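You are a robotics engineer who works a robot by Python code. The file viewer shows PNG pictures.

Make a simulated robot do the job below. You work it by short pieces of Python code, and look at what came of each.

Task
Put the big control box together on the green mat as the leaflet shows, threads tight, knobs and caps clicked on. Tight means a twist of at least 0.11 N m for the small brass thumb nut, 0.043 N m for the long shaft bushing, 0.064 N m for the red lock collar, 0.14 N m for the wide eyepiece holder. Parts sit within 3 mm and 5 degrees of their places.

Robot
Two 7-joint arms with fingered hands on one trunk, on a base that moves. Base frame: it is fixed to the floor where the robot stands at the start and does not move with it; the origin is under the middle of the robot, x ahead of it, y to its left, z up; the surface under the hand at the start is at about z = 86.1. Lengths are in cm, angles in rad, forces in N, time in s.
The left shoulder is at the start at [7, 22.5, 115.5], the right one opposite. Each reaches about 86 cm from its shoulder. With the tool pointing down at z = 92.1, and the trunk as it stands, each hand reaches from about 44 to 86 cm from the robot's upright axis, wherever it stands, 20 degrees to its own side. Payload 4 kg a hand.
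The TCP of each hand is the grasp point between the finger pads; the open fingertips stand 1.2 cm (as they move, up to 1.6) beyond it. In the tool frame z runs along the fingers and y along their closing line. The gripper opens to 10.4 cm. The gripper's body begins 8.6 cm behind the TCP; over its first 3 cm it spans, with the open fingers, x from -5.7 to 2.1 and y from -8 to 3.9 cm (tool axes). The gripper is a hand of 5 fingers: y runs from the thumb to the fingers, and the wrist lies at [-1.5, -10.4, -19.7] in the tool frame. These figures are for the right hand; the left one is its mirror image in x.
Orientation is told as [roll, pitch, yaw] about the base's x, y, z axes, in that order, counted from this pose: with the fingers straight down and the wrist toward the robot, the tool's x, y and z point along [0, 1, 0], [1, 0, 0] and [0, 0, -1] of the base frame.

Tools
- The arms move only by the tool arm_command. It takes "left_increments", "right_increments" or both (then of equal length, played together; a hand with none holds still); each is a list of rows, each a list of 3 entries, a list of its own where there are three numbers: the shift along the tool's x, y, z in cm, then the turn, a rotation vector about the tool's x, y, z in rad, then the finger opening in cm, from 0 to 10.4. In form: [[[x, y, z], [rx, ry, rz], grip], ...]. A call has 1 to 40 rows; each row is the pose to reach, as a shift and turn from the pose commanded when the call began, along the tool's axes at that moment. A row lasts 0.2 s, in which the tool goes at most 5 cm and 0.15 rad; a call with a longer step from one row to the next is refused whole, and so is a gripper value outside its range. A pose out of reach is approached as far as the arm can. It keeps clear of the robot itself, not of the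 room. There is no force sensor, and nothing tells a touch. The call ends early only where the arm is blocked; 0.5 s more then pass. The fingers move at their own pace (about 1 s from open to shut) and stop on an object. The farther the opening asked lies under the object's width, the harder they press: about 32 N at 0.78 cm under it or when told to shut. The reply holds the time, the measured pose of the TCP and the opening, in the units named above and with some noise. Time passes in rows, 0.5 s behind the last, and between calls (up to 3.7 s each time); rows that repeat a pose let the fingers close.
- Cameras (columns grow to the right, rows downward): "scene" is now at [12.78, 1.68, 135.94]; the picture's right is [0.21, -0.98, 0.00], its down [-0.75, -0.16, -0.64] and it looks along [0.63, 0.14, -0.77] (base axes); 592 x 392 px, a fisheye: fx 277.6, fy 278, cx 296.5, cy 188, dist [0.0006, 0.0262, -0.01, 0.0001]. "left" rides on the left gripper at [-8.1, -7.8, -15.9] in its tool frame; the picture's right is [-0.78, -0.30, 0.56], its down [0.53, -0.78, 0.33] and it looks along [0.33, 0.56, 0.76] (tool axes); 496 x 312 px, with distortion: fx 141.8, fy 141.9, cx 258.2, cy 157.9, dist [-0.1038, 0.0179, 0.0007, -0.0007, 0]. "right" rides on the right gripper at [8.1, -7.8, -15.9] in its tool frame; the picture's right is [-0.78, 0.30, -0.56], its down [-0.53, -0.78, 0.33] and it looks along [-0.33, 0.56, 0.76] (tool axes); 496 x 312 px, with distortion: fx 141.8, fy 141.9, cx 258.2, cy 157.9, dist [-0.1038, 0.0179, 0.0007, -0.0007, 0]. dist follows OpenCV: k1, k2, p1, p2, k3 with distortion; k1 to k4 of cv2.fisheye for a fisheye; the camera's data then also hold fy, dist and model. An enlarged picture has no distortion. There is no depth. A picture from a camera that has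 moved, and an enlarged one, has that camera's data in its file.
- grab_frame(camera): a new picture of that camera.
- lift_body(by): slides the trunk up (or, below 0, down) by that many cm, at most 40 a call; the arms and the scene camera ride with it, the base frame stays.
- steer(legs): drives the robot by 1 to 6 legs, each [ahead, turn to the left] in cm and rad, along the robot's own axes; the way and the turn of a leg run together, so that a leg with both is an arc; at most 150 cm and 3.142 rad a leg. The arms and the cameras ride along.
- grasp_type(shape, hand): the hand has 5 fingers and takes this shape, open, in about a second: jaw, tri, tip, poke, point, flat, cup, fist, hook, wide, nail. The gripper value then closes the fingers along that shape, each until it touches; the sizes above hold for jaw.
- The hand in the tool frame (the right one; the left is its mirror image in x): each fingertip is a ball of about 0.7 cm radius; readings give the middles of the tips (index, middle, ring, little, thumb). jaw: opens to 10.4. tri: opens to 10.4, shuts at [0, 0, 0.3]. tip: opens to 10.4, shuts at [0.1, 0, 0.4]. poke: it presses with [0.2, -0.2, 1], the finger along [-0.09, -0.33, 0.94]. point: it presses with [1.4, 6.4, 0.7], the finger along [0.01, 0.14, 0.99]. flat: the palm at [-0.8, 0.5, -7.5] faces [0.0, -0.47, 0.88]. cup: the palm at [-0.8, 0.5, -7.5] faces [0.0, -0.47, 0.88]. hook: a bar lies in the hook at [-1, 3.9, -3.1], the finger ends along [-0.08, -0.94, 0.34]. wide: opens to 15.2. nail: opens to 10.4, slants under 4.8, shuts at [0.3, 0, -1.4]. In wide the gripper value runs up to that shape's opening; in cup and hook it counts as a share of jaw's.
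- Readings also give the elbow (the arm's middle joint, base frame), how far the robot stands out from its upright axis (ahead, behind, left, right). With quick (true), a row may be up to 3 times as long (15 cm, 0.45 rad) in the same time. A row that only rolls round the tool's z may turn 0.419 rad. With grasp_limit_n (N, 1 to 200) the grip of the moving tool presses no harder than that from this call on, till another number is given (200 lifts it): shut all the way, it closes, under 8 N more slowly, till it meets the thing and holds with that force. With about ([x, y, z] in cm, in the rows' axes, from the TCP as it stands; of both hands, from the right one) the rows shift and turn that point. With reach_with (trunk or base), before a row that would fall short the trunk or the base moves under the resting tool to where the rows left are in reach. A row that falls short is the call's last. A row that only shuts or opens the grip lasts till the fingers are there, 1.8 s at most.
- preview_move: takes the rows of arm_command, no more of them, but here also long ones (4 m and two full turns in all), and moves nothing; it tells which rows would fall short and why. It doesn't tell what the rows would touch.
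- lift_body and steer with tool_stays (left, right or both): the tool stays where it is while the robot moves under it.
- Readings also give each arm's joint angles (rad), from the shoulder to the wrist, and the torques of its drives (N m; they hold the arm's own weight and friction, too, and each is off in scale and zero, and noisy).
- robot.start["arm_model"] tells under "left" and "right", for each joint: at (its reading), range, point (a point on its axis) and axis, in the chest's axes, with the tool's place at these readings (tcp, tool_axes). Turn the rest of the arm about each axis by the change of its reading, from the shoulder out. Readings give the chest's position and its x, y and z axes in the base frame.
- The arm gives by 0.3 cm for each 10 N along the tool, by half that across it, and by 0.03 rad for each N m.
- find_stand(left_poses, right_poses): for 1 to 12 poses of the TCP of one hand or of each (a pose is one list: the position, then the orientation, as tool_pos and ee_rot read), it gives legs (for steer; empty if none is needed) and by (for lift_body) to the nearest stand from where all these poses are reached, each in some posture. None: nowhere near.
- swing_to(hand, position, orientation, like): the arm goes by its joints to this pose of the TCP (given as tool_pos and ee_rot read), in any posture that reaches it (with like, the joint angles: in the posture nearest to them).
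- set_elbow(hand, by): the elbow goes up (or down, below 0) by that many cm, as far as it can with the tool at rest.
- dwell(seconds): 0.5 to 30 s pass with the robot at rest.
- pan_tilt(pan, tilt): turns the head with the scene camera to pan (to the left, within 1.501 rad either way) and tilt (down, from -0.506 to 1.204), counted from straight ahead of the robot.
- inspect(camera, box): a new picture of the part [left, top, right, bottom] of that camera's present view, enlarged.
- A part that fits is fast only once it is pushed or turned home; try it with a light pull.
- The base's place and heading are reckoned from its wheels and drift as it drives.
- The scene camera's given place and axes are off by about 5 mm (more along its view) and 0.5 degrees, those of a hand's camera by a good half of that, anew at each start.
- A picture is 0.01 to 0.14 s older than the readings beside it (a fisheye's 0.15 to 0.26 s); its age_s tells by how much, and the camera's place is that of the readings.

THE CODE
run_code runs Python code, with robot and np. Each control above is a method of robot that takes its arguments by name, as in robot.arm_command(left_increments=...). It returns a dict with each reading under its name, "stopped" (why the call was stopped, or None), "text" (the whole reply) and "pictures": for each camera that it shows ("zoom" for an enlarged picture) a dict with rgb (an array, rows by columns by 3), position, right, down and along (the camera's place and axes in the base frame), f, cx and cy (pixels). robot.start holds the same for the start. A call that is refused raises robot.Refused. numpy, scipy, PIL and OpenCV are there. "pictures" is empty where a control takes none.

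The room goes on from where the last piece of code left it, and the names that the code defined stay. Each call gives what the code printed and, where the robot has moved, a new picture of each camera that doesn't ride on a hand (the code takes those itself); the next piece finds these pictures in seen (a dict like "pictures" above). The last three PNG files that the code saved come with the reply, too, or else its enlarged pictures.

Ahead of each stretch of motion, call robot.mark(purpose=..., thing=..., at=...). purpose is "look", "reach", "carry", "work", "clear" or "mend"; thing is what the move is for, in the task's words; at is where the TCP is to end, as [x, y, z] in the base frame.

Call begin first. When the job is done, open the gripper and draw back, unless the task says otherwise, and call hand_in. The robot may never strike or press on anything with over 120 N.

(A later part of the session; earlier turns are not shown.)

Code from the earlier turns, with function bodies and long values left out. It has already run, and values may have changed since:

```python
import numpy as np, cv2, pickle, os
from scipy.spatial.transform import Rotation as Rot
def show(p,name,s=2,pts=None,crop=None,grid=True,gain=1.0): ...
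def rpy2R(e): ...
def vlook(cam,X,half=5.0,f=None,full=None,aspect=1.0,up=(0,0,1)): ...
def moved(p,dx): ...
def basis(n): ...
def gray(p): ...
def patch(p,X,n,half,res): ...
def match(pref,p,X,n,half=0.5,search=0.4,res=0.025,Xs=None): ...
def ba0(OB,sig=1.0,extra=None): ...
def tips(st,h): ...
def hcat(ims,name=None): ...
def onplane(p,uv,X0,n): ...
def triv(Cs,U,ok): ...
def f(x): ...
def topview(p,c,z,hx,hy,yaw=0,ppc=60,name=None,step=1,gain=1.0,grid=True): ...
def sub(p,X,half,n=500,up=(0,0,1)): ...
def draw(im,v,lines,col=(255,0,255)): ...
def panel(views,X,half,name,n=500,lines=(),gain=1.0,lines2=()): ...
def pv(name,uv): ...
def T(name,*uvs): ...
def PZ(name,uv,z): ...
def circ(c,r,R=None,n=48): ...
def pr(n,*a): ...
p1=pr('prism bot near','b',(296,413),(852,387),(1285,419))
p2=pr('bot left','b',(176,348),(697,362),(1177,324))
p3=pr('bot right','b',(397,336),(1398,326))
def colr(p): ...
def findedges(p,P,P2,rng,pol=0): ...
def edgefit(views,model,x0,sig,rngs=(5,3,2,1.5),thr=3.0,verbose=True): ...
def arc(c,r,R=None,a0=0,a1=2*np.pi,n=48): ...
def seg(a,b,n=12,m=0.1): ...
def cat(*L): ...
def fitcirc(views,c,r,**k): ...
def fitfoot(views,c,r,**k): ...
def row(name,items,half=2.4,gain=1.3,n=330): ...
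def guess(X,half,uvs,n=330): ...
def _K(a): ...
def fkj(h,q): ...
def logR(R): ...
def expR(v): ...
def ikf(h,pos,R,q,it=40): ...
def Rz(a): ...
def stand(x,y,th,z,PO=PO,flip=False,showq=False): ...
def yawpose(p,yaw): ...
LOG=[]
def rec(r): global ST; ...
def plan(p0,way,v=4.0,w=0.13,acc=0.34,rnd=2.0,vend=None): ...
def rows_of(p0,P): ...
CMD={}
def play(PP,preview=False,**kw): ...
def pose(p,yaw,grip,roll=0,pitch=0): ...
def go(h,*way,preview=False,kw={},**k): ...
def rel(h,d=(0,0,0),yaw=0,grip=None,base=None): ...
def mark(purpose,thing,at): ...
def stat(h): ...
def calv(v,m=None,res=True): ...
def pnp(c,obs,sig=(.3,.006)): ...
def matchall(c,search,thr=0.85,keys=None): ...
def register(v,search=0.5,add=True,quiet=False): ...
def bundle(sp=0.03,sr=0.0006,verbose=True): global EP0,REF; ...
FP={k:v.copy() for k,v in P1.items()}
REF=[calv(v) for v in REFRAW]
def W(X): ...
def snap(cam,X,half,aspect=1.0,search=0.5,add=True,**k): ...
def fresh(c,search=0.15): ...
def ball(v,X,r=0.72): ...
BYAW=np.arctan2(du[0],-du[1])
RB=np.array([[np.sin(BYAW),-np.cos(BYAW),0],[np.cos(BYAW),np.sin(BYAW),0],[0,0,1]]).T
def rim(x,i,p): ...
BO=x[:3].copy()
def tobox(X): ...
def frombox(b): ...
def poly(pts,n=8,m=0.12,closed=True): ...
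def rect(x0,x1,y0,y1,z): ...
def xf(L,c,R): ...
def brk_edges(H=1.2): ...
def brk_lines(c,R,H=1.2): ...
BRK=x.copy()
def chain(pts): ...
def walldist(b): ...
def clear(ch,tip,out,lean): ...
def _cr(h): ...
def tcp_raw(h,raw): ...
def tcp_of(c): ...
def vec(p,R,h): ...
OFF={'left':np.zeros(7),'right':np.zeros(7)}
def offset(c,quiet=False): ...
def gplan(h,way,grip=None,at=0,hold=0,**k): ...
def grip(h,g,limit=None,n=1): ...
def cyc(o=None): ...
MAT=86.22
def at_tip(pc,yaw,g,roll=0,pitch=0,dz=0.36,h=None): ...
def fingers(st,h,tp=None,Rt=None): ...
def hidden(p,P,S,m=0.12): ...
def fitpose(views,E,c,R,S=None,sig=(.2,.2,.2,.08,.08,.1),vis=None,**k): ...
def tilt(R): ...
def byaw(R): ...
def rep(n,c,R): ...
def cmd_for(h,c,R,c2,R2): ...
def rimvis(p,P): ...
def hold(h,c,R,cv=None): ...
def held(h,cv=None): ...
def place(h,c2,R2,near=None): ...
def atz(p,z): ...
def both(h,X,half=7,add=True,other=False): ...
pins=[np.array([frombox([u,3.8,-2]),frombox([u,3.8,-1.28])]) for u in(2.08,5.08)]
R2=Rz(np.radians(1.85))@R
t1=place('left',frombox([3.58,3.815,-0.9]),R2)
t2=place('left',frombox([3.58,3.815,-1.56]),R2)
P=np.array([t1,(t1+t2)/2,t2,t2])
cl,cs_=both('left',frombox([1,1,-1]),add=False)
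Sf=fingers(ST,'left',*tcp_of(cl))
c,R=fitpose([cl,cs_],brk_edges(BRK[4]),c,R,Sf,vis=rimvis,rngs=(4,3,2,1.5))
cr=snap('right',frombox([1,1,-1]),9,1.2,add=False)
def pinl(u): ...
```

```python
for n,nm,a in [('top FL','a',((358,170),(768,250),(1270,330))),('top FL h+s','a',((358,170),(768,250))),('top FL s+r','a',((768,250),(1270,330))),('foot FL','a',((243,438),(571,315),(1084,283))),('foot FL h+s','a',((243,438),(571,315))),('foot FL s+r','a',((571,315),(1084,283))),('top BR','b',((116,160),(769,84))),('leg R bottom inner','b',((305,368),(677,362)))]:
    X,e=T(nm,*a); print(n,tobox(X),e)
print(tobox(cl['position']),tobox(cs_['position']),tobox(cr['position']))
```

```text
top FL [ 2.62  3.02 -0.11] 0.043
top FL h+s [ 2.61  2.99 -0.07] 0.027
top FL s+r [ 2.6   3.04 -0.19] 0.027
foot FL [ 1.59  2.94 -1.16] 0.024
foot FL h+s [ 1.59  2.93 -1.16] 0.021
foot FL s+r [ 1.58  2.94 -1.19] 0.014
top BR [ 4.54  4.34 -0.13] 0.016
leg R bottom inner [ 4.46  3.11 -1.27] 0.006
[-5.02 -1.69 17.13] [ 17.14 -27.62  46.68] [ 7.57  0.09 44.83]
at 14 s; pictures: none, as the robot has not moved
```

```python
mark('mend','orange bracket',CMD['left'])
t=rel('left',RB@[0,0.08,0.45]); play({'left':np.array([rel('left',(0,0,.4)),t,t])}); stat('left')
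def three(h,X,half=7,add=False):
    a=snap(h,X,half,1.2,add=add); b=snap('scene',X,half+2,1.3,add=False); o=snap('right' if h=='left' else 'left',X,half+2,1.2,add=False); offset(a); return a,b,o
cl,cs_,cr=three('left',frombox([1,1,-1]))
panel([cl,cs_,cr],frombox([2.3,3.4,-0.7]),1.2,'a.png',gain=1.6)
panel([cl,cs_,cr],frombox([4.7,3.6,-0.6]),1.4,'b.png',gain=1.6);
```

```text
left t 14.3 pos [49.3, 3.09, 90.4] rot [-0.122, 0.001, -2.107] gap 1.75 | cmd [49.31  3.17 90.42] [  -7.    -0.  -120.8] 0.0
   q [1.227, -0.01, -1.187, 1.129, 1.744, -1.674, -1.21] tips [[-0.11, 1.36, 0.34], [0.8, -0.32, -5.86], [2.49, -0.42, -6.46], [3.67, -0.47, -7.07], [-0.21, -1.65, 0.31]] chest [3.01, 0.28, 115.74]
left 9 features 9 near; dx [-0.05 -0.05  0.05] mrad [ 0.3 -3.8  0.4] median px 0.29
scene 9 features 9 near; dx [ 0.03 -0.03 -0.02] mrad [ 0.2  0.2 -0.9] median px 0.08
right 10 features 10 near; dx [0.04 0.01 0.08] mrad [ 0.9 -1.7 -2.8] median px 0.14
left seen-cmd [ 0.27 -0.17  0.05] [0.03 0.24 0.04]  raw-cmd [ 0.24 -0.13  0.  ] [-0.15  0.11  0.01]
at 14 s; pictures: scene, a.png, b.png
```

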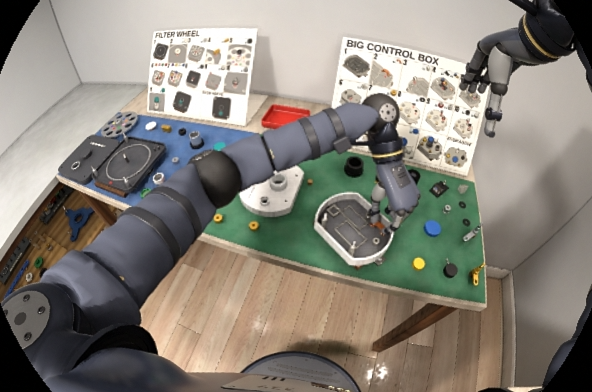

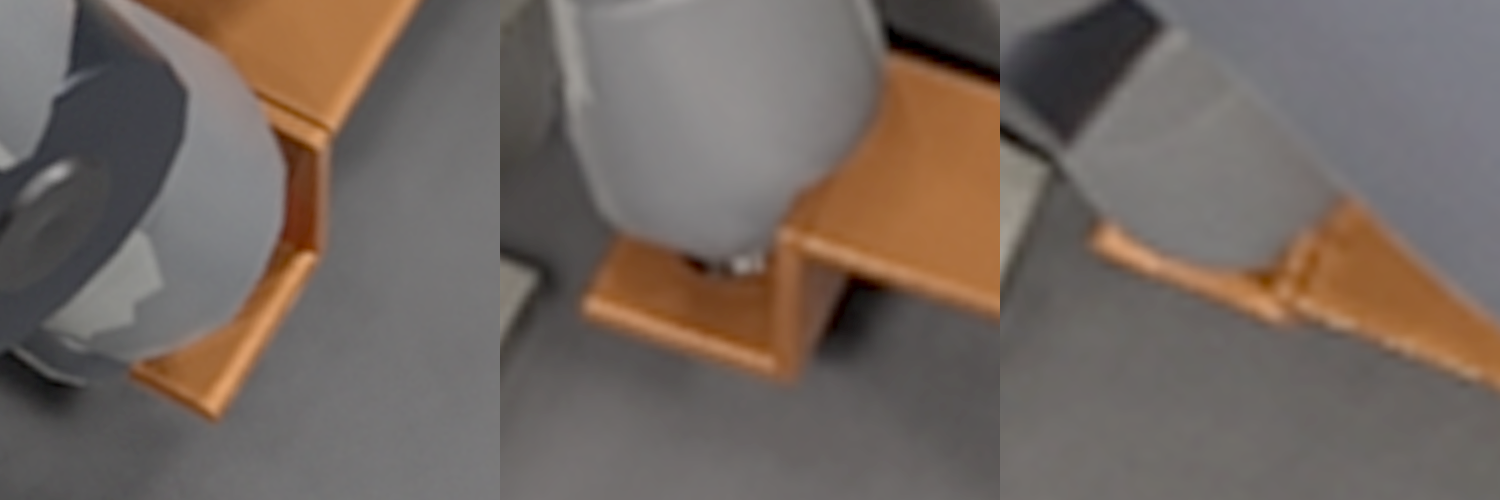

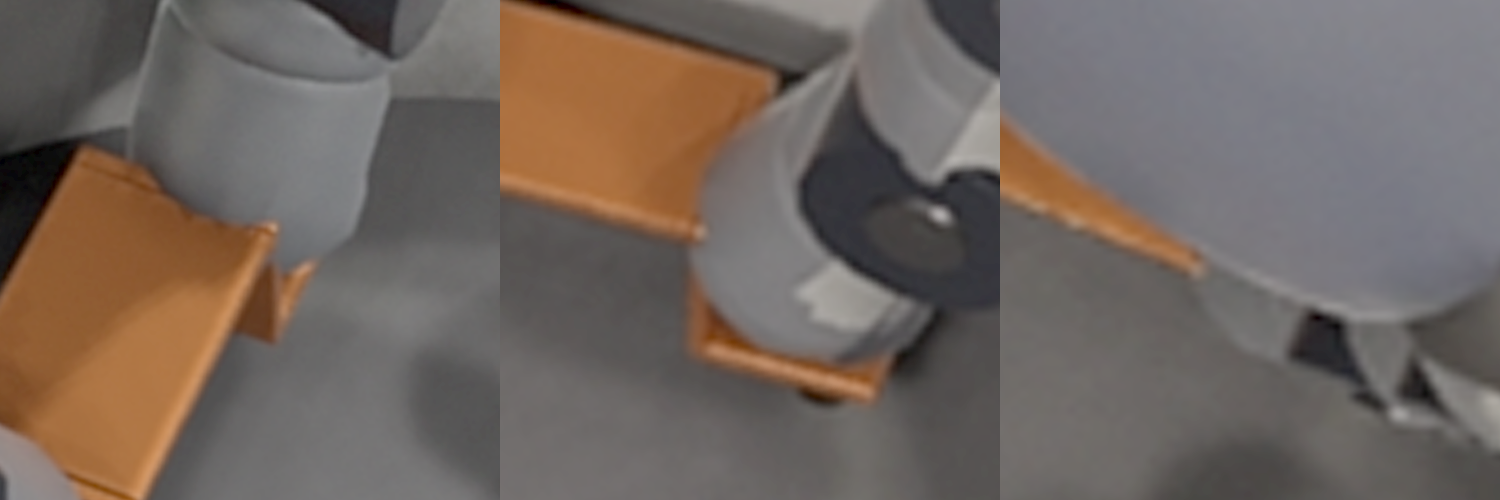

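```python
Q={}
for n,nm,a in [('top FL','a',((326,141),(779,234),(1281,292))),('foot FL','a',((215,413),(583,302),(1094,243))),('leg L bottom inner','a',((328,250),(799,386),(1290,328))),('top BR','b',((81,147),(781,71))),('top FR','b',((276,226),(1208,272))),('leg R bottom inner','b',((277,345),(686,353)))]:
    X,e=T(nm,*a); Q[n]=X; print(n,tobox(X),e)
print('foot FR',tobox(PZ('b',(879,392),Q['foot FL'][2])))
model={'top FL':(-1.01,-.6,1.2),'foot FL':(-2,-.6,.12),'leg L bottom inner':(-.89,-.6,0),'top BR':(1.01,.6,1.2),'top FR':(1.01,-.6,1.2),'leg R bottom inner':(.89,-.6,0)}
def kabsch(A,B):
    A=np.array(A,float);B=np.array(B,float);a,b=A.mean(0),B.mean(0);U_,S_,Vt=np.linalg.svd((B-b).T@(A-a));R=U_@np.diag([1,1,np.linalg.det(U_@Vt)])@Vt
    c=b-R@a; return c,R,np.linalg.norm(A@R.T+c-B,axis=1)
c,R,e=kabsch([model[k] for k in Q],[Q[k] for k in Q]); rep('fit',c,R); print(e,tobox(c+R@[-1.5,0,0]),tobox(c+R@[1.5,0,0]))
```

```text
top FL [ 2.62  3.19 -0.01] 0.087
foot FL [ 1.59  3.12 -1.11] 0.069
leg L bottom inner [ 2.66  3.17 -1.21] 0.077
top BR [ 4.55  4.54 -0.1 ] 0.056
top FR [ 4.58  3.36 -0.  ] 0.015
leg R bottom inner [ 4.49  3.28 -1.2 ] 0.067
foot FR [ 5.6   3.29 -1.11]
fit box pos [ 3.56  3.82 -1.25] yaw 3.37 lean (u,v) deg [-0.05  2.97]
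[0.05 0.02 0.04 0.03 0.03 0.02] [ 2.06  3.73 -1.24] [ 5.06  3.91 -1.25]
at 14 s; pictures: none, as the robot has not moved
```

```python
rec(robot.dwell(seconds=0.5)); stat('left')
cl,cs_,cr=three('left',frombox([1,1,-1]))
panel([cl,cs_,cr],frombox([2.3,3.4,-0.7]),1.2,'a.png',gain=1.6)
panel([cl,cs_,cr],frombox([4.7,3.6,-0.6]),1.4,'b.png',gain=1.6);
```

```text
left t 14.8 pos [49.31, 3.09, 90.4] rot [-0.123, 0.002, -2.111] gap 1.75 | cmd [49.31  3.17 90.42] [  -7.    -0.  -120.8] 0.0
   q [1.227, -0.01, -1.187, 1.129, 1.744, -1.674, -1.21] tips [[-0.11, 1.36, 0.34], [0.8, -0.32, -5.86], [2.49, -0.42, -6.46], [3.67, -0.47, -7.07], [-0.11, -1.65, 0.32]] chest [3.0, 0.32, 115.61]
left 9 features 9 near; dx [-0.04 -0.06  0.05] mrad [ 0.5 -3.4  0.4] median px 0.29
scene 9 features 9 near; dx [ 0.01 -0.04 -0.01] mrad [ 0.2  0.1 -0.8] median px 0.09
right 11 features 11 near; dx [0.03 0.02 0.05] mrad [ 0.8 -2.1 -3. ] median px 0.18
left seen-cmd [ 0.27 -0.17  0.05] [0.02 0.23 0.02]  raw-cmd [ 0.24 -0.12  0.  ] [-0.13  0.11 -0.01]
at 15 s; pictures: scene, a.png, b.png
```

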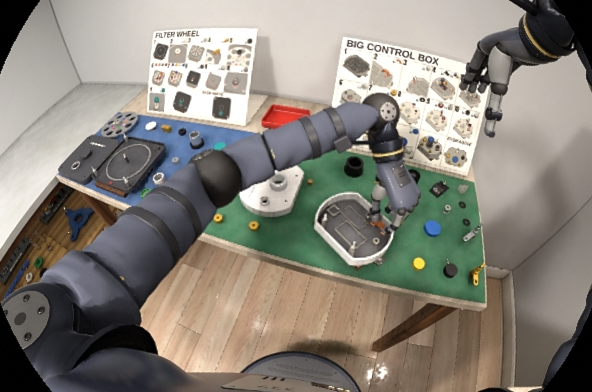

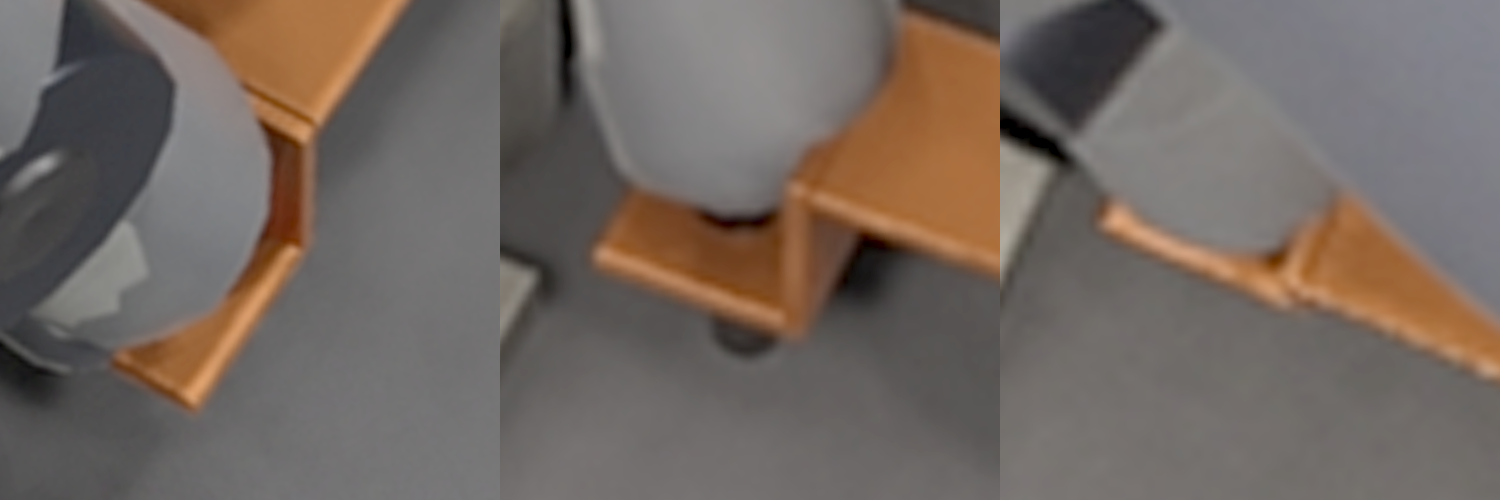

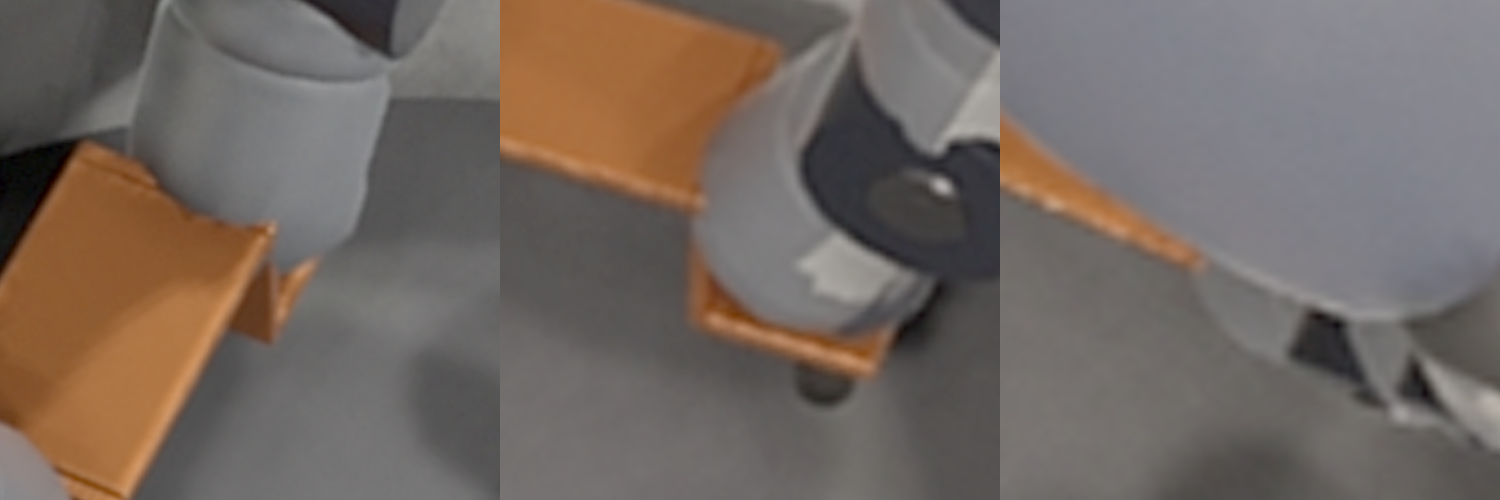

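```python
Q={}
for n,nm,a in [('top FL','a',((310,133),(787,186),(1286,277))),('foot FL','a',((195,404),(594,252),(1102,221))),('leg L bottom inner','a',((313,241),(804,338),(1296,310))),('top BR','b',((83,141),(782,43))),('top FR','b',((275,225),(1208,268))),('leg R bottom inner','b',((274,343),(687,326)))]:
    X,e=T(nm,*a); Q[n]=X; print(n,tobox(X),e)
print('foot FR',tobox(PZ('b',(880,366),Q['foot FL'][2])))
c,R,e=kabsch([model[k] for k in Q],[Q[k] for k in Q]); rep('fit',c,R); print(e,tobox(c+R@[-1.5,0,0]),tobox(c+R@[1.5,0,0]))
print('pin bases',tobox(PZ('a',(746,333),BO[2]-2)),tobox(PZ('b',(824,386),BO[2]-2)))
```

```text
top FL [2.59 3.27 0.16] 0.033
foot FL [ 1.56  3.23 -0.94] 0.012
leg L bottom inner [ 2.63  3.25 -1.02] 0.037
top BR [4.52 4.54 0.08] 0.003
top FR [4.57 3.37 0.01] 0.008
leg R bottom inner [ 4.45  3.3  -1.06] 0.018
foot FR [ 5.58  3.35 -0.94]
fit box pos [ 3.52  3.89 -1.09] yaw 2.12 lean (u,v) deg [1.55 0.89]
[0.03 0.04 0.04 0.02 0.08 0.05] [ 2.02  3.83 -1.05] [ 5.02  3.95 -1.13]
pin bases [ 2.1   3.79 -2.  ] [ 5.08  3.79 -2.  ]
at 15 s; pictures: none, as the robot has not moved
```

```python
c=frombox([3.54,3.89,-1.07]); R=RB@Rz(np.radians(1.9)); hold('left',c,R,cl)
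mark('carry','orange bracket',place('left',frombox([3.58,3.8,-1.55]),RB))
t=place('left',frombox([3.57,3.84,-1.22]),RB)
play({'left':np.array([t,t,t])}); stat('left')
cl=snap('left',frombox([1,1,-1]),7,1.2,add=False); offset(cl); rep('now',*held('left',cl))
```

```text
left t 15.5 pos [49.22, 3.13, 90.24] rot [-0.123, 0.002, -2.145] gap 1.75 | cmd [49.24  3.16 90.27] [  -7.    -0.  -122.7] 0.0
   q [1.229, -0.023, -1.192, 1.11, 1.747, -1.691, -1.246] tips [[-0.11, 1.36, 0.34], [0.8, -0.32, -5.86], [2.49, -0.42, -6.46], [3.67, -0.47, -7.07], [-0.11, -1.65, 0.32]] chest [3.0, 0.32, 115.61]
left 9 features 9 near; dx [-0.09 -0.15 -0.08] mrad [ 0.8 -2.1 -1.1] median px 0.22
left seen-cmd [ 0.28 -0.16  0.01] [ 0.01  0.18 -0.16]  raw-cmd [ 0.35 -0.03  0.1 ] [-0.06  0.07 -0.1 ]
now box pos [ 3.56  3.85 -1.27] yaw -0.18 lean (u,v) deg [-0.05  0.01]
at 16 s; pictures: scene, 436_zoom.png, 437_zoom.png, 438_zoom.png
```

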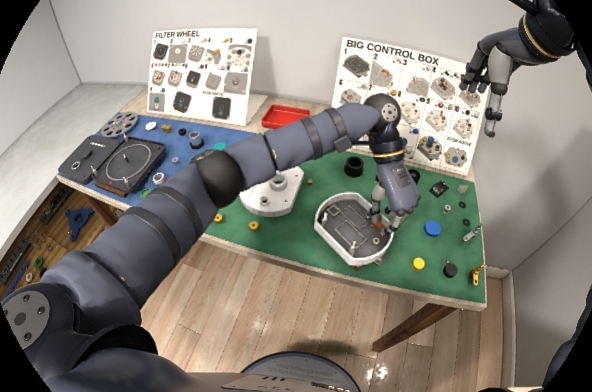

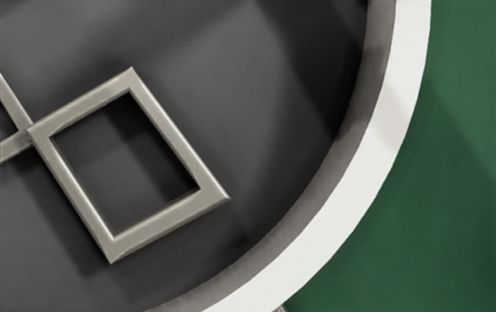

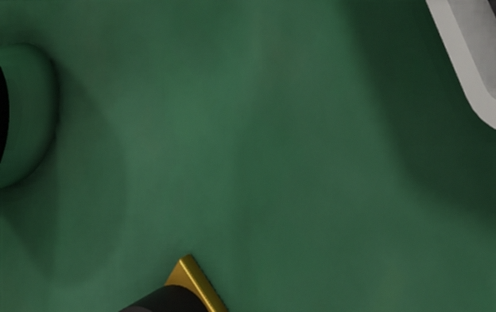

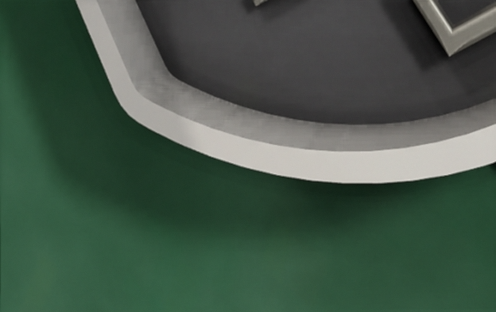

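```python
t1=place('left',frombox([3.58,3.80,-1.33]),RB); t2=place('left',frombox([3.58,3.80,-1.56]),RB)
play({'left':np.array([t1,t2,t2,t2])}); stat('left')
cl,cs_=both('left',frombox([1,1,-1]),add=False); rep('now',*held('left',cl))
panel([cl,cs_],frombox([3.5,3.6,-1.0]),2.4,'a.png',700,gain=1.6,lines=brk_lines(*held('left',cl)));
```

```text
left t 16.4 pos [49.36, 3.13, 90.0] rot [-0.124, 0.0, -2.137] gap 1.75 | cmd [49.19  3.16 89.97] [  -7.     0.  -122.6] 0.0
   q [1.222, -0.019, -1.192, 1.115, 1.744, -1.684, -1.239] tips [[-0.11, 1.36, 0.34], [0.8, -0.32, -5.86], [2.49, -0.42, -6.46], [3.67, -0.47, -7.07], [-0.11, -1.65, 0.32]] chest [2.98, 0.3, 115.61]
left 9 features 9 near; dx [-0.01 -0.01  0.06] mrad [ 0.6 -3.  -0.2] median px 0.3
scene 9 features 9 near; dx [ 0.   -0.01  0.01] mrad [ 0.2  0.1 -0.7] median px 0.09
left seen-cmd [ 0.27 -0.2   0.08] [0.05 0.13 0.15]  raw-cmd [ 0.22 -0.2   0.03] [-0.07  0.01  0.16]
now box pos [ 3.62  3.8  -1.48] yaw 0.31 lean (u,v) deg [-0.05 -0.03]
at 16 s; pictures: scene, a.png
```

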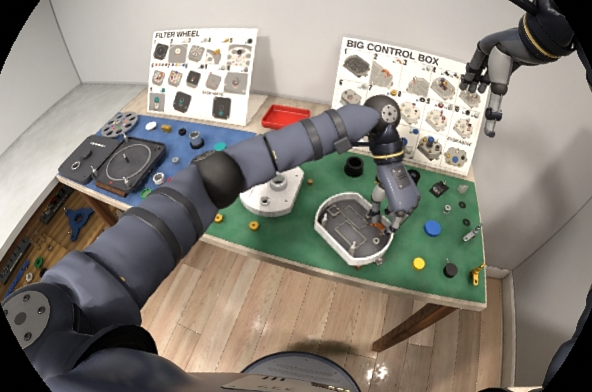

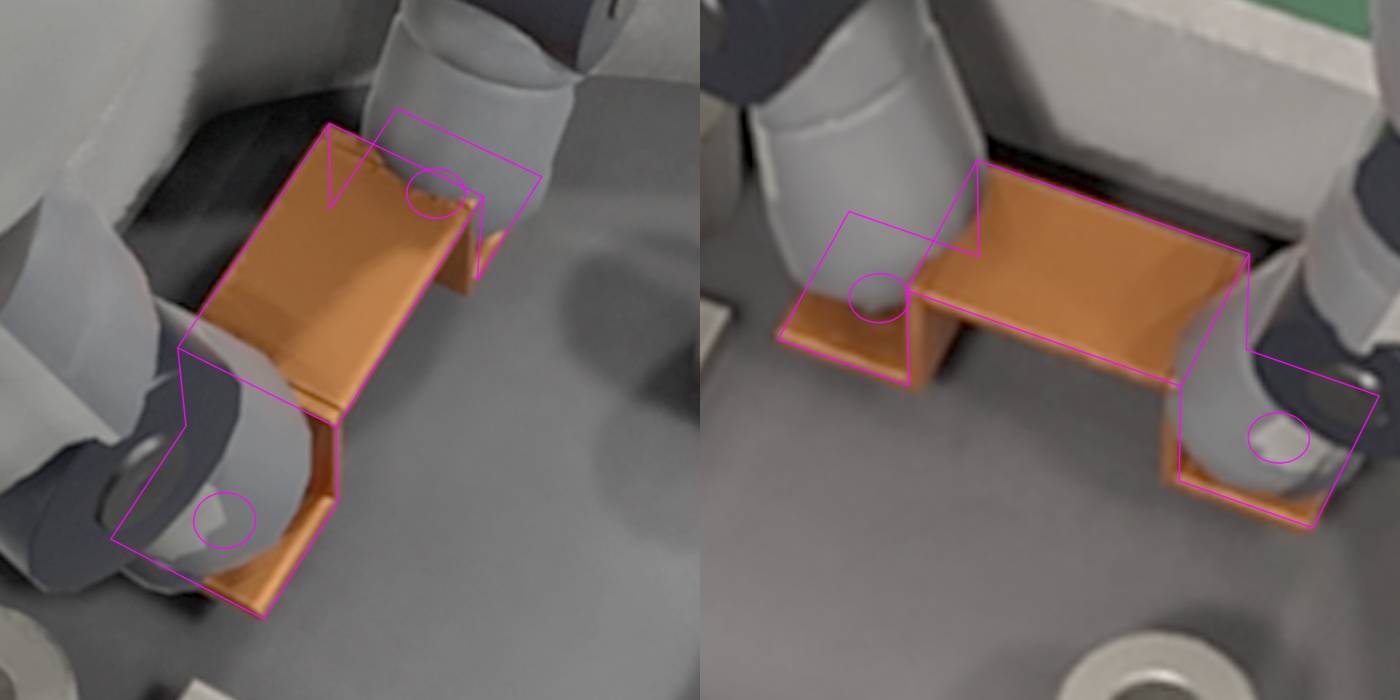

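```python
park=pose([50,31,106],15,6.0)
mark('clear','orange bracket',park)
P0_=np.array([CMD['left']]*2); P0_[:,6]=2.4
play({'left':P0_})
P=gplan('left',[rel('left',(0,0,7)),park],6.0,at=8,v=4)
play({'left':P}); stat('left')
cs_=snap('scene',frombox([0,0,-1]),11,1.3,add=False); cr=snap('right',frombox([0,0,-1]),11,1.3,add=False)
cl=snap('left',[54,10,88],18,1.3); offset(cl)
panel([cs_,cl,cr],frombox([3.58,3.8,-1.5]),3,'a.png',gain=1.4,lines=brk_lines(frombox([3.58,3.8,-1.96]),RB,1.14));
```

```text
left t 22.7 pos [50.12, 31.07, 105.87] rot [-0.002, 0.002, 0.262] gap 5.9 | cmd [ 50.  31. 106.] [ 0.  0. 15.] 6.0
   q [1.447, 0.798, -1.084, 2.016, 1.065, -1.684, 1.056] tips [[-0.12, 3.7, 0.35], [0.92, -0.44, -4.66], [2.5, -0.78, -5.49], [3.59, -0.76, -6.23], [0.03, -3.86, 0.33]] chest [2.99, 0.34, 115.61]
scene 11 features 11 near; dx [-0.   -0.09 -0.03] mrad [ 0.5 -0.2  0. ] median px 0.1
right 12 features 12 near; dx [0.08 0.   0.05] mrad [ 1.1 -1.  -1.6] median px 0.12
left 23 features 13 near; dx [ 0.02  0.22 -0.  ] mrad [ 1.2 -1.5 -1.5] median px 0.21
left seen-cmd [ 0.14 -0.01 -0.05] [-0.05  0.16  0.01]  raw-cmd [ 0.09 -0.24 -0.07] [-0.09  0.26  0.1 ]
at 23 s; pictures: scene, a.png
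```

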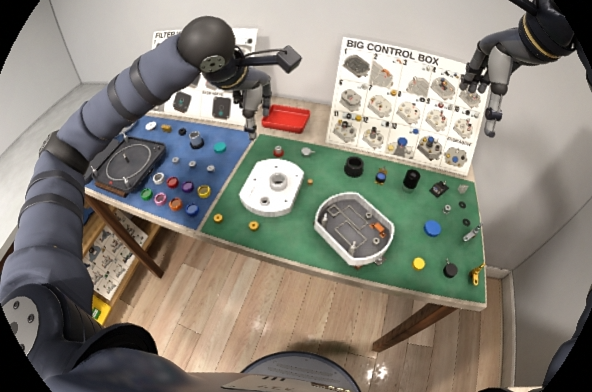

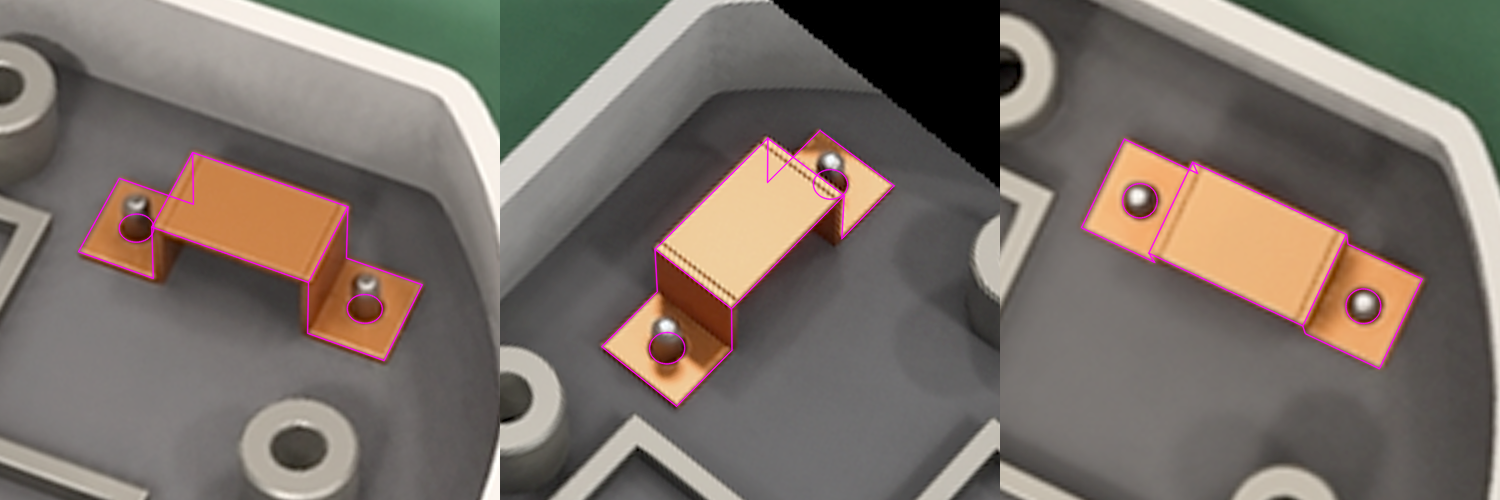

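```python
BF={k:tobox(FP[k]) for k in FP if k[:3] in('bos','wid','nar','sqB','sqF')}
def rebundle(**k):
    global BO,RB,MAT
    bundle(0.07,0.0015,**k); c,R,e=kabsch(list(BF.values()),[FP[k] for k in BF]); MAT+=c[2]-BO[2]; print('box moved',c-BO,'tilt',np.degrees(R[:2,2]),e.max().round(3)); BO=c; RB=Rz(np.arctan2(R[1,0],R[0,0]))
rebundle()
pm=W((p2+p3)/2); dsl=W(p2)-W(p1); pyaw=np.degrees(np.arctan2(dsl[1],dsl[0])); print(pm,pyaw)
tgt=pose([pm[0],pm[1],94],pyaw-90,3.2)
P=gplan('right',[tgt],3.2,hold=2); print(play({'right':P},preview=True))
pl_=pose(frombox([-5.8,-.4,3]),np.degrees(BYAW)-180,3.2)
print(play({'right':plan(CMD['right'],[tgt,atz(tgt,88.3),atz(tgt,97),atz(pl_,97),atz(pl_,90.3)])},preview=True))
```

```text
scene [ 0.77 -0.4  -0.73] [ 7.1 -3.2  5.3] +- [0.11 0.07 0.08] [1.3 1.8 1.7]
left [ 0.06  0.14 -0.48] [-0.7  1.9 -3.6] +- [0.05 0.05 0.06] [1.6 1.4 1.8]
right [-0.18  0.03  0.45] [-2.6  3.4  0.3] +- [0.07 0.06 0.08] [1.7 1.6 1.9]
EP0 [0.0763, -0.1015, 0.0041] fit [0.3 0.4 0.3 0.3 0.3 0.4 0.4 0.2 0.4 0.4 0.3 0.2 0.5]
view res [(0.08, 0.4), (0.09, 1.0), (0.07, 0.8), (0.08, 0.5), (0.04, 1.3), (0.05, 0.7), (0.12, 0.8), (0.05, 0.8), (0.04, 0.3), (0.04, 0.7), (0.04, 1.1), (0.03, 0.7), (0.12, 2.0)]
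bossG [46.1   2.69 89.28] +- [0.05 0.05 0.1 ] mat z 85.96 ties [-0.9 -0.5 -0.7 -0.8 -0.9 -0.6 -0.3  0.6 -0.   0.3  0.1  0.7 -0.8 -0.3 -0.5 -0.2  0.6  0.2 -0.2  0.1]
box moved [ 0.01 -0.03 -0.13] tilt [ 0.06 -0.02] 0.018
[ 72.56 -15.29  86.11] 34.345893321423496
every row is in reach
right fingertips at the last pose, as now bent (base frame): [[76.4, -19.8, 93.7], [75.0, -20.8, 93.6], [73.6, -21.8, 94.0], [72.3, -22.5, 95.9], [69.3, -10.5, 93.8]]
right hand would fall short: row 29, 30, 31, 32, 33, 34, 35, 36 (row 29: joint 7 at its end (1 is at the shoulder); short by 0.4 cm and 2.025 rad; another posture of the arm reaches the last pose; with reach_with the robot looks for a place from which the rows are in reach)
right fingertips at the last pose, as now bent (base frame): [[44.2, 15.3, 90.0], [44.8, 16.9, 89.9], [45.6, 18.4, 90.3], [46.4, 19.7, 92.2], [55.0, 10.8, 90.1]]
at 23 s; pictures: scene
```

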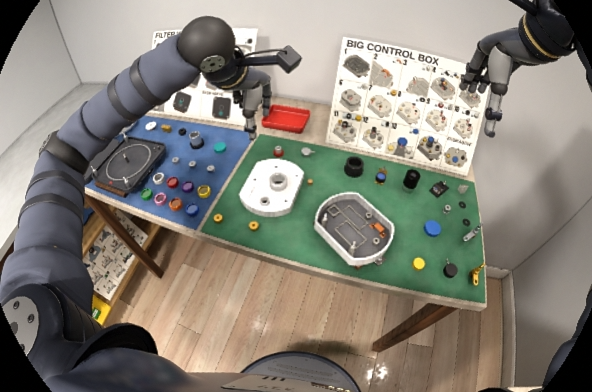

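```python
def rows_of(p0,P):
    Ra=rpy2R(p0[3:6]); out=[]; last=np.zeros(3)
    for p in P:
        rv=Rot.from_matrix(Ra.T@rpy2R(p[3:6])).as_rotvec(); n=np.linalg.norm(rv)
        if n>1e-6:
            alt=rv/n*(n-2*np.pi)
            if np.linalg.norm(alt-last)<np.linalg.norm(rv-last): rv=alt
        last=rv; out.append([[float(a) for a in Ra.T@(p[:3]-p0[:3])],[float(a) for a in rv],float(np.clip(p[6],0,15.2))])
    return out
BYAW=np.arctan2(RB[0,0],-RB[1,0]); print(np.degrees(BYAW),MAT)
print(play({'right':plan(CMD['right'],[tgt,atz(tgt,88.3),atz(tgt,97),atz(pl_,97),atz(pl_,90.3)])},preview=True))
```

```text
-25.636496994071567 86.09083424243923
every row is in reach
right fingertips at the last pose, as now bent (base frame): [[44.2, 15.3, 90.0], [44.8, 16.9, 89.9], [45.6, 18.4, 90.3], [46.4, 19.7, 92.2], [55.0, 10.8, 90.1]]
at 23 s; pictures: scene
```

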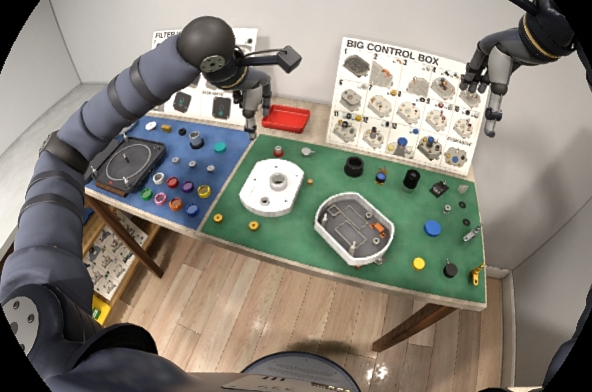

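```python
mark('reach','prism',[pm[0],pm[1],88.2])
rec(robot.grasp_type(shape='tip',hand='right'))
tgt=pose([pm[0],pm[1],92.5],pyaw-90,3.0)-OFF['right']; tgt[6]=3.0
play({'right':gplan('right',[atz(tgt,98),tgt],3.0,hold=1,rnd=5)}); stat('right')
cr=snap('right',[71,-12,89],14,1.3); offset(cr); cs_=snap('scene',[70,-12,90],10,1.3)
tr=tips(ST,'right')
show(cr,'a.png',0.8,tr);show(cs_,'b.png',1.3,tr)
```

```text
right t 26.8 pos [72.37, -15.26, 92.65] rot [0.001, 0.0, -0.973] gap 2.99 | cmd [ 72.37 -15.01  92.57] [ -0.    0.1 -55.6] 3.0
   q [1.511, 0.71, -1.58, 1.419, -2.213, 1.751, -1.234] tips [[-0.01, 2.17, 0.42], [-0.77, -0.26, -4.74], [-2.48, -0.74, -5.49], [-3.59, -0.77, -6.22], [-0.06, -2.28, 0.27]] chest [3.08, 0.5, 115.56]
right 14 features 2 near; dx [ 0.01 -0.05 -0.06] mrad [-0.6 -0.3  2.2] median px 0.38
right seen-cmd [ 0.22 -0.33 -0.04] [-0.04 -0.17 -0.16]  raw-cmd [ 0.18 -0.27  0.02] [-0.04 -0.13 -0.28]
scene 15 features 3 near; dx [ 0.03 -0.04  0.03] mrad [-0.5  0.3 -1.1] median px 0.06
at 27 s; pictures: scene, a.png, b.png
```

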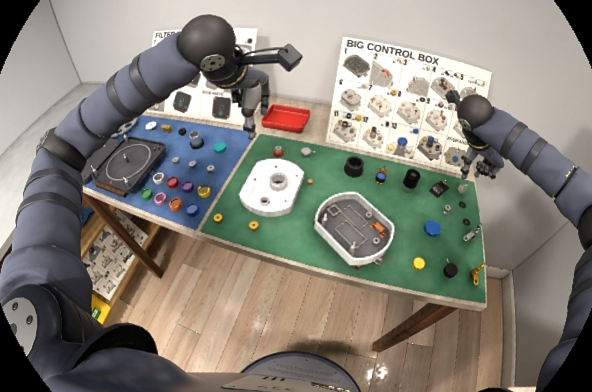

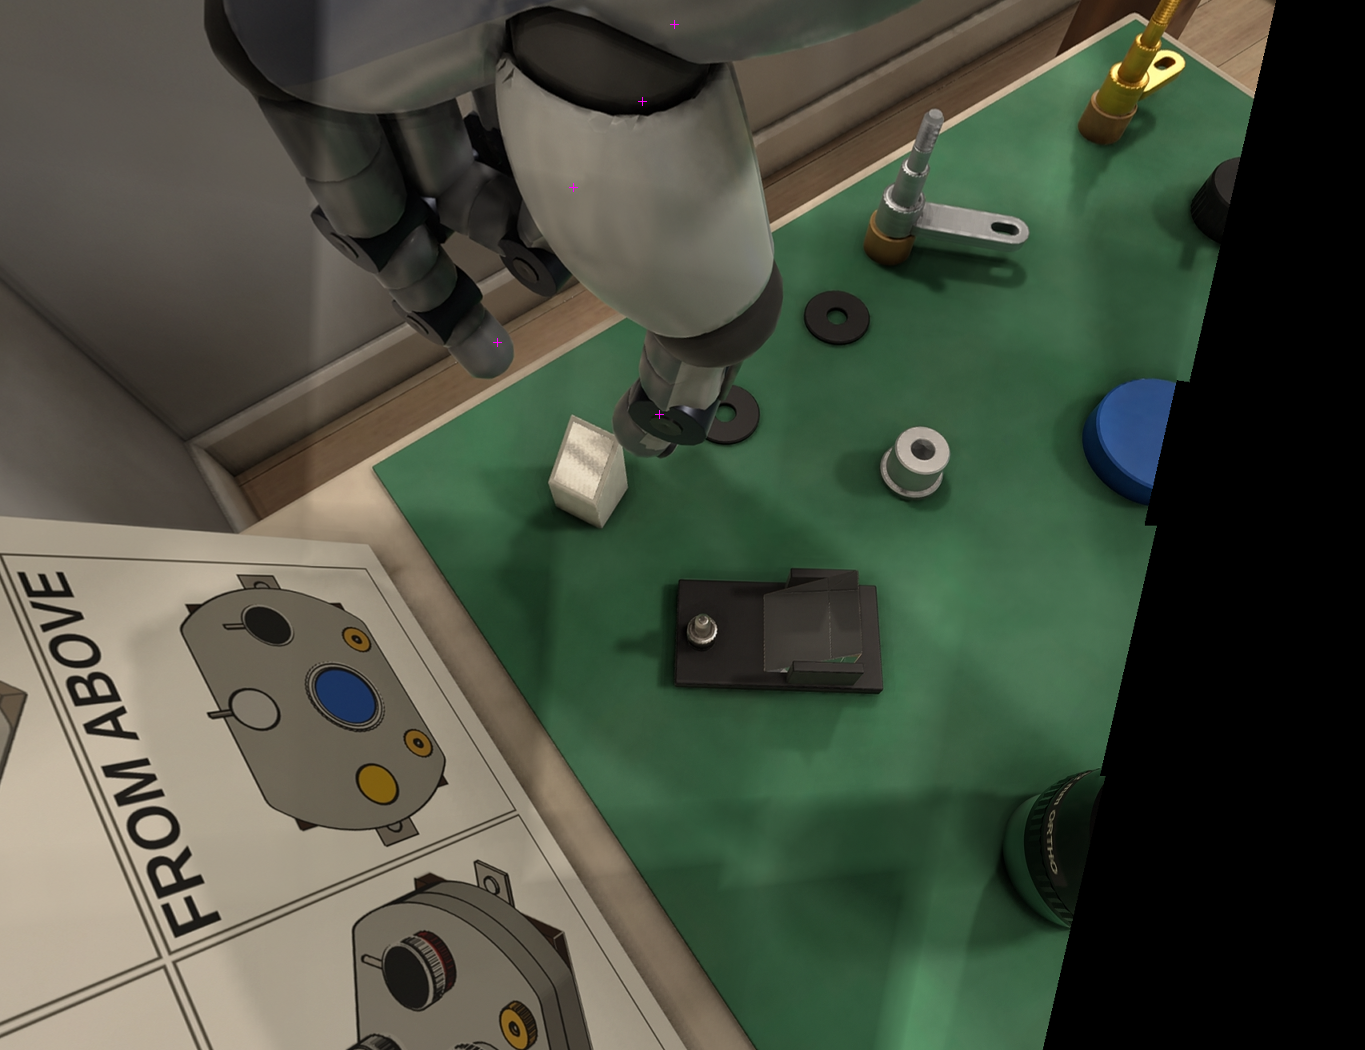

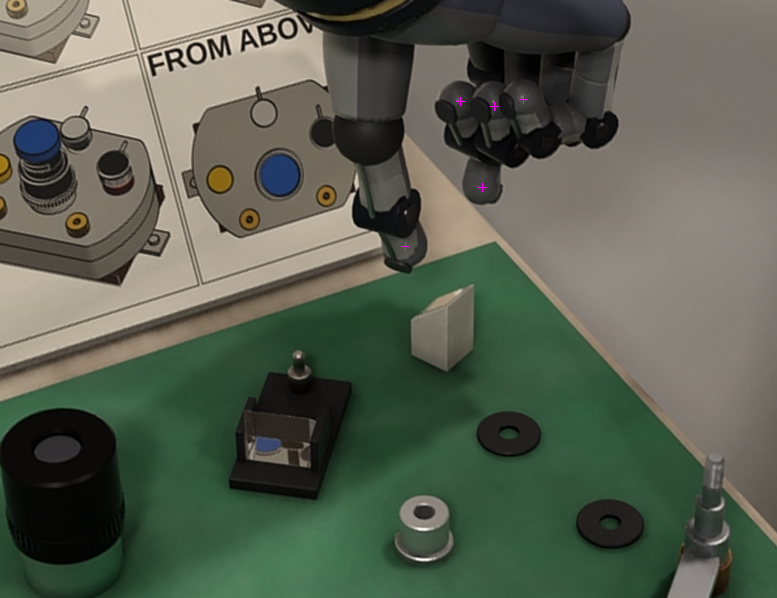

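```python
rebundle(verbose=False); cr,cs_=fresh(cr),fresh(cs_); offset(cr)
def box_sil(V,faces):
    """visible edges of a convex body, as a function for fitpose"""
    V=np.array(V,float); cen=V.mean(0); N=[]
    for f in faces:
        n=np.cross(V[f[1]]-V[f[0]],V[f[2]]-V[f[0]]); n/=np.linalg.norm(n); N.append(n*np.sign(n@(V[f[0]]-cen)))
    def edges(p,c,R,sil=False):
        o=R.T@(p['position']-c); vis=[n@(o-V[f[0]])/np.linalg.norm(o)>0.02 for f,n in zip(faces,N)]; cnt={}
        for f,vv in zip(faces,vis):
            for a,b in zip(f,f[1:]+f[:1]): k=(min(a,b),max(a,b)); cnt[k]=cnt.get(k,0)+vv
        return [(V[a],V[b]) for (a,b),n in cnt.items() if n==1 or (n==2 and not sil)]
    return edges
FACES=[[0,1,2,3],[4,5,6,7],[0,1,5,4],[1,2,6,5],[2,3,7,6],[3,0,4,7]]
PV=np.vstack([rect(-.8,.8,-.8,.8,0),[[-.8,-.8,3.0],[.8,-.8,1.57],[.8,.8,1.57],[-.8,.8,3.0]]]); pe=box_sil(PV,FACES)
prE=lambda p,c,R:cat(*[seg(a,b,10) for a,b in pe(p,c,R,True)])
def lines_of(fe,p,c,R): return [np.array(e)@R.T+c for e in fe(p,c,R)]
Sf=fingers(ST,'right',*tcp_of(cr))
c,R=fitpose([REF[0],REF[1],REF[2],cs_],prE,np.r_[pm[:2],MAT],Rz(np.radians(pyaw)),sig=(.2,.2,.2,.005,.005,.05),rngs=(5,3,2,1.5)); print(c,np.degrees(Rot.from_matrix(R).as_euler('xyz')))
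c_,R_=fitpose([cr],prE,c,R,Sf,sig=(.2,.2,.005,.005,.005,.05),rngs=(6,3,2,1.5)); print(c_,np.degrees(Rot.from_matrix(R_).as_euler('xyz')))
tp,Rt=tcp_of(cr); tr=tp+np.array(ST['right_fingertips'])@Rt.T
hcat([panel([v],c+[0,0,3.5],5,None,700,lines=lines_of(pe,v,c,R)+[ball(v,tr[0]),ball(v,tr[4])],gain=1.3) for v in(cr,cs_)],'a.png'); PRI=(c,R)
```

```text
box moved [0.01 0.01 0.03] tilt [ 0.05 -0.01] 0.017
right seen-cmd [ 0.19 -0.29 -0.  ] [-0.03 -0.13 -0.2 ]  raw-cmd [ 0.18 -0.27  0.02] [-0.04 -0.13 -0.28]
  fit: [('51/60', 0.17), ('60/60', 0.08), ('60/60', 0.28), ('58/60', 0.1)]
[ 72.55 -15.24  86.17] [-0.1   0.14 34.66]
  fit: [('58/58', 0.1)]
[ 72.56 -15.24  86.17] [-0.16  0.34 34.55]
at 27 s; pictures: a.png
```

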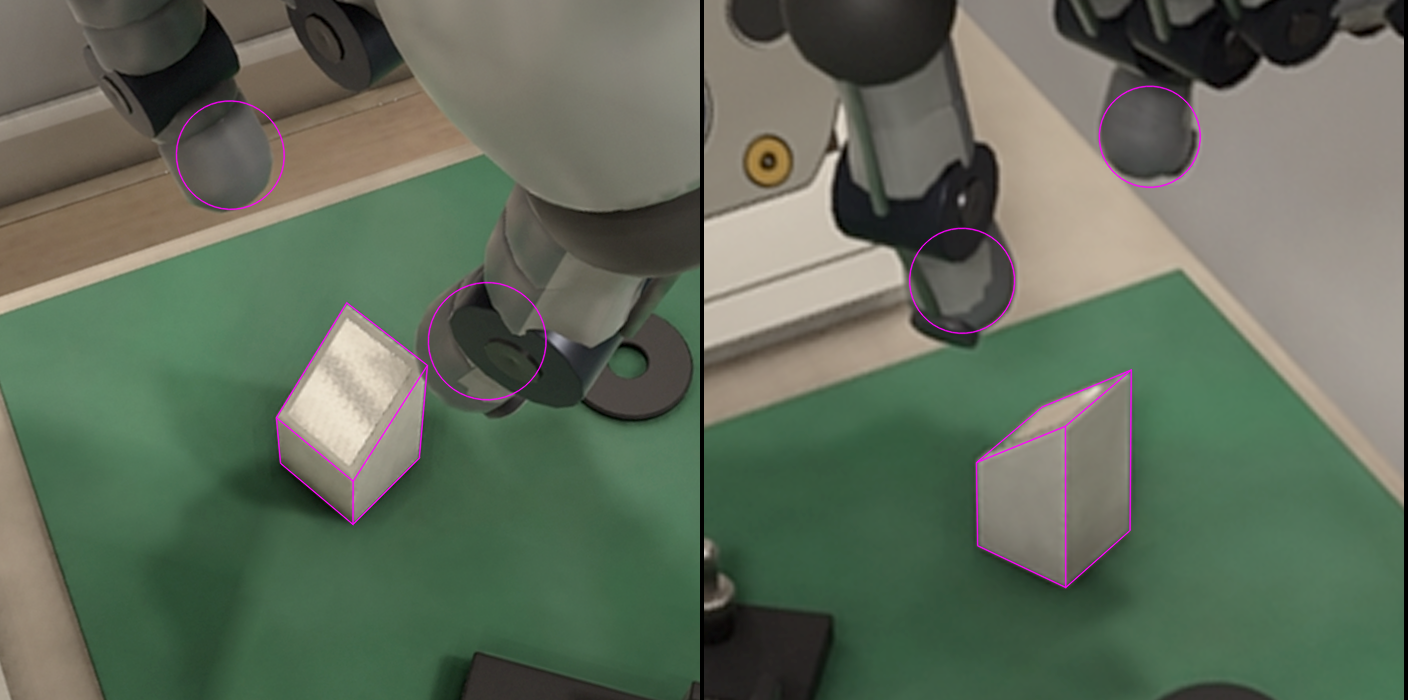

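```python
c,R=PRI; pyaw=np.degrees(np.arctan2(R[1,0],R[0,0]))
tgt=at_tip(c+R@[-0.15,0,1.72],pyaw-90,3.0,h='right'); tgt[6]=3.0
P=gplan('right',[tgt],v=2,hold=1); P=np.vstack([P,P[-1]]); P[-1,6]=0
play({'right':P},grasp_limit_n=10); stat('right')
cr=snap('right',[73,-12,88],8,1.3,add=False); offset(cr); cs_=snap('scene',[70,-12,90],10,1.3,add=False)
Sf=fingers(ST,'right',*tcp_of(cr))
c,R=fitpose([cr,cs_],prE,c,R,Sf,rngs=(8,5,3,2,1.5)); print(c,np.degrees(Rot.from_matrix(R).as_euler('xyz')))
hcat([panel([v],c+[0,0,1.5],3.5,None,600,lines=lines_of(pe,v,c,R),gain=1.3) for v in(cr,cs_)],'a.png'); hold('right',c,R,cr)
```

```text
right t 29.7 pos [72.15, -15.16, 88.23] rot [0.0, -0.002, -0.965] gap 1.2 | cmd [ 72.24 -15.03  88.25] [  0.    0.1 -55.1] 0.0
   q [1.443, 0.703, -1.606, 1.41, -2.248, 1.684, -1.194] tips [[0.12, 1.1, 0.38], [-0.8, -0.25, -5.27], [-2.48, -0.77, -6.15], [-3.61, -0.78, -6.75], [0.03, -1.51, 0.26]] chest [3.08, 0.5, 115.56]
right 8 features 2 near; dx [ 0.01  0.01 -0.08] mrad [-1.4  1.8 -1.8] median px 0.32
right seen-cmd [ 0.06 -0.23 -0.02] [-0.17 -0.17 -0.28]  raw-cmd [ 0.1  -0.22  0.04] [-0.04 -0.17 -0.17]
scene 10 features 2 near; dx [ 0.08 -0.01  0.05] mrad [-0.4  0.9 -1.1] median px 0.1
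  fit: [('42/45', 0.18), ('27/32', 0.35)]
[ 72.43 -15.    86.21] [-0.88  0.48 36.8 ]
at 30 s; pictures: scene, a.png
```

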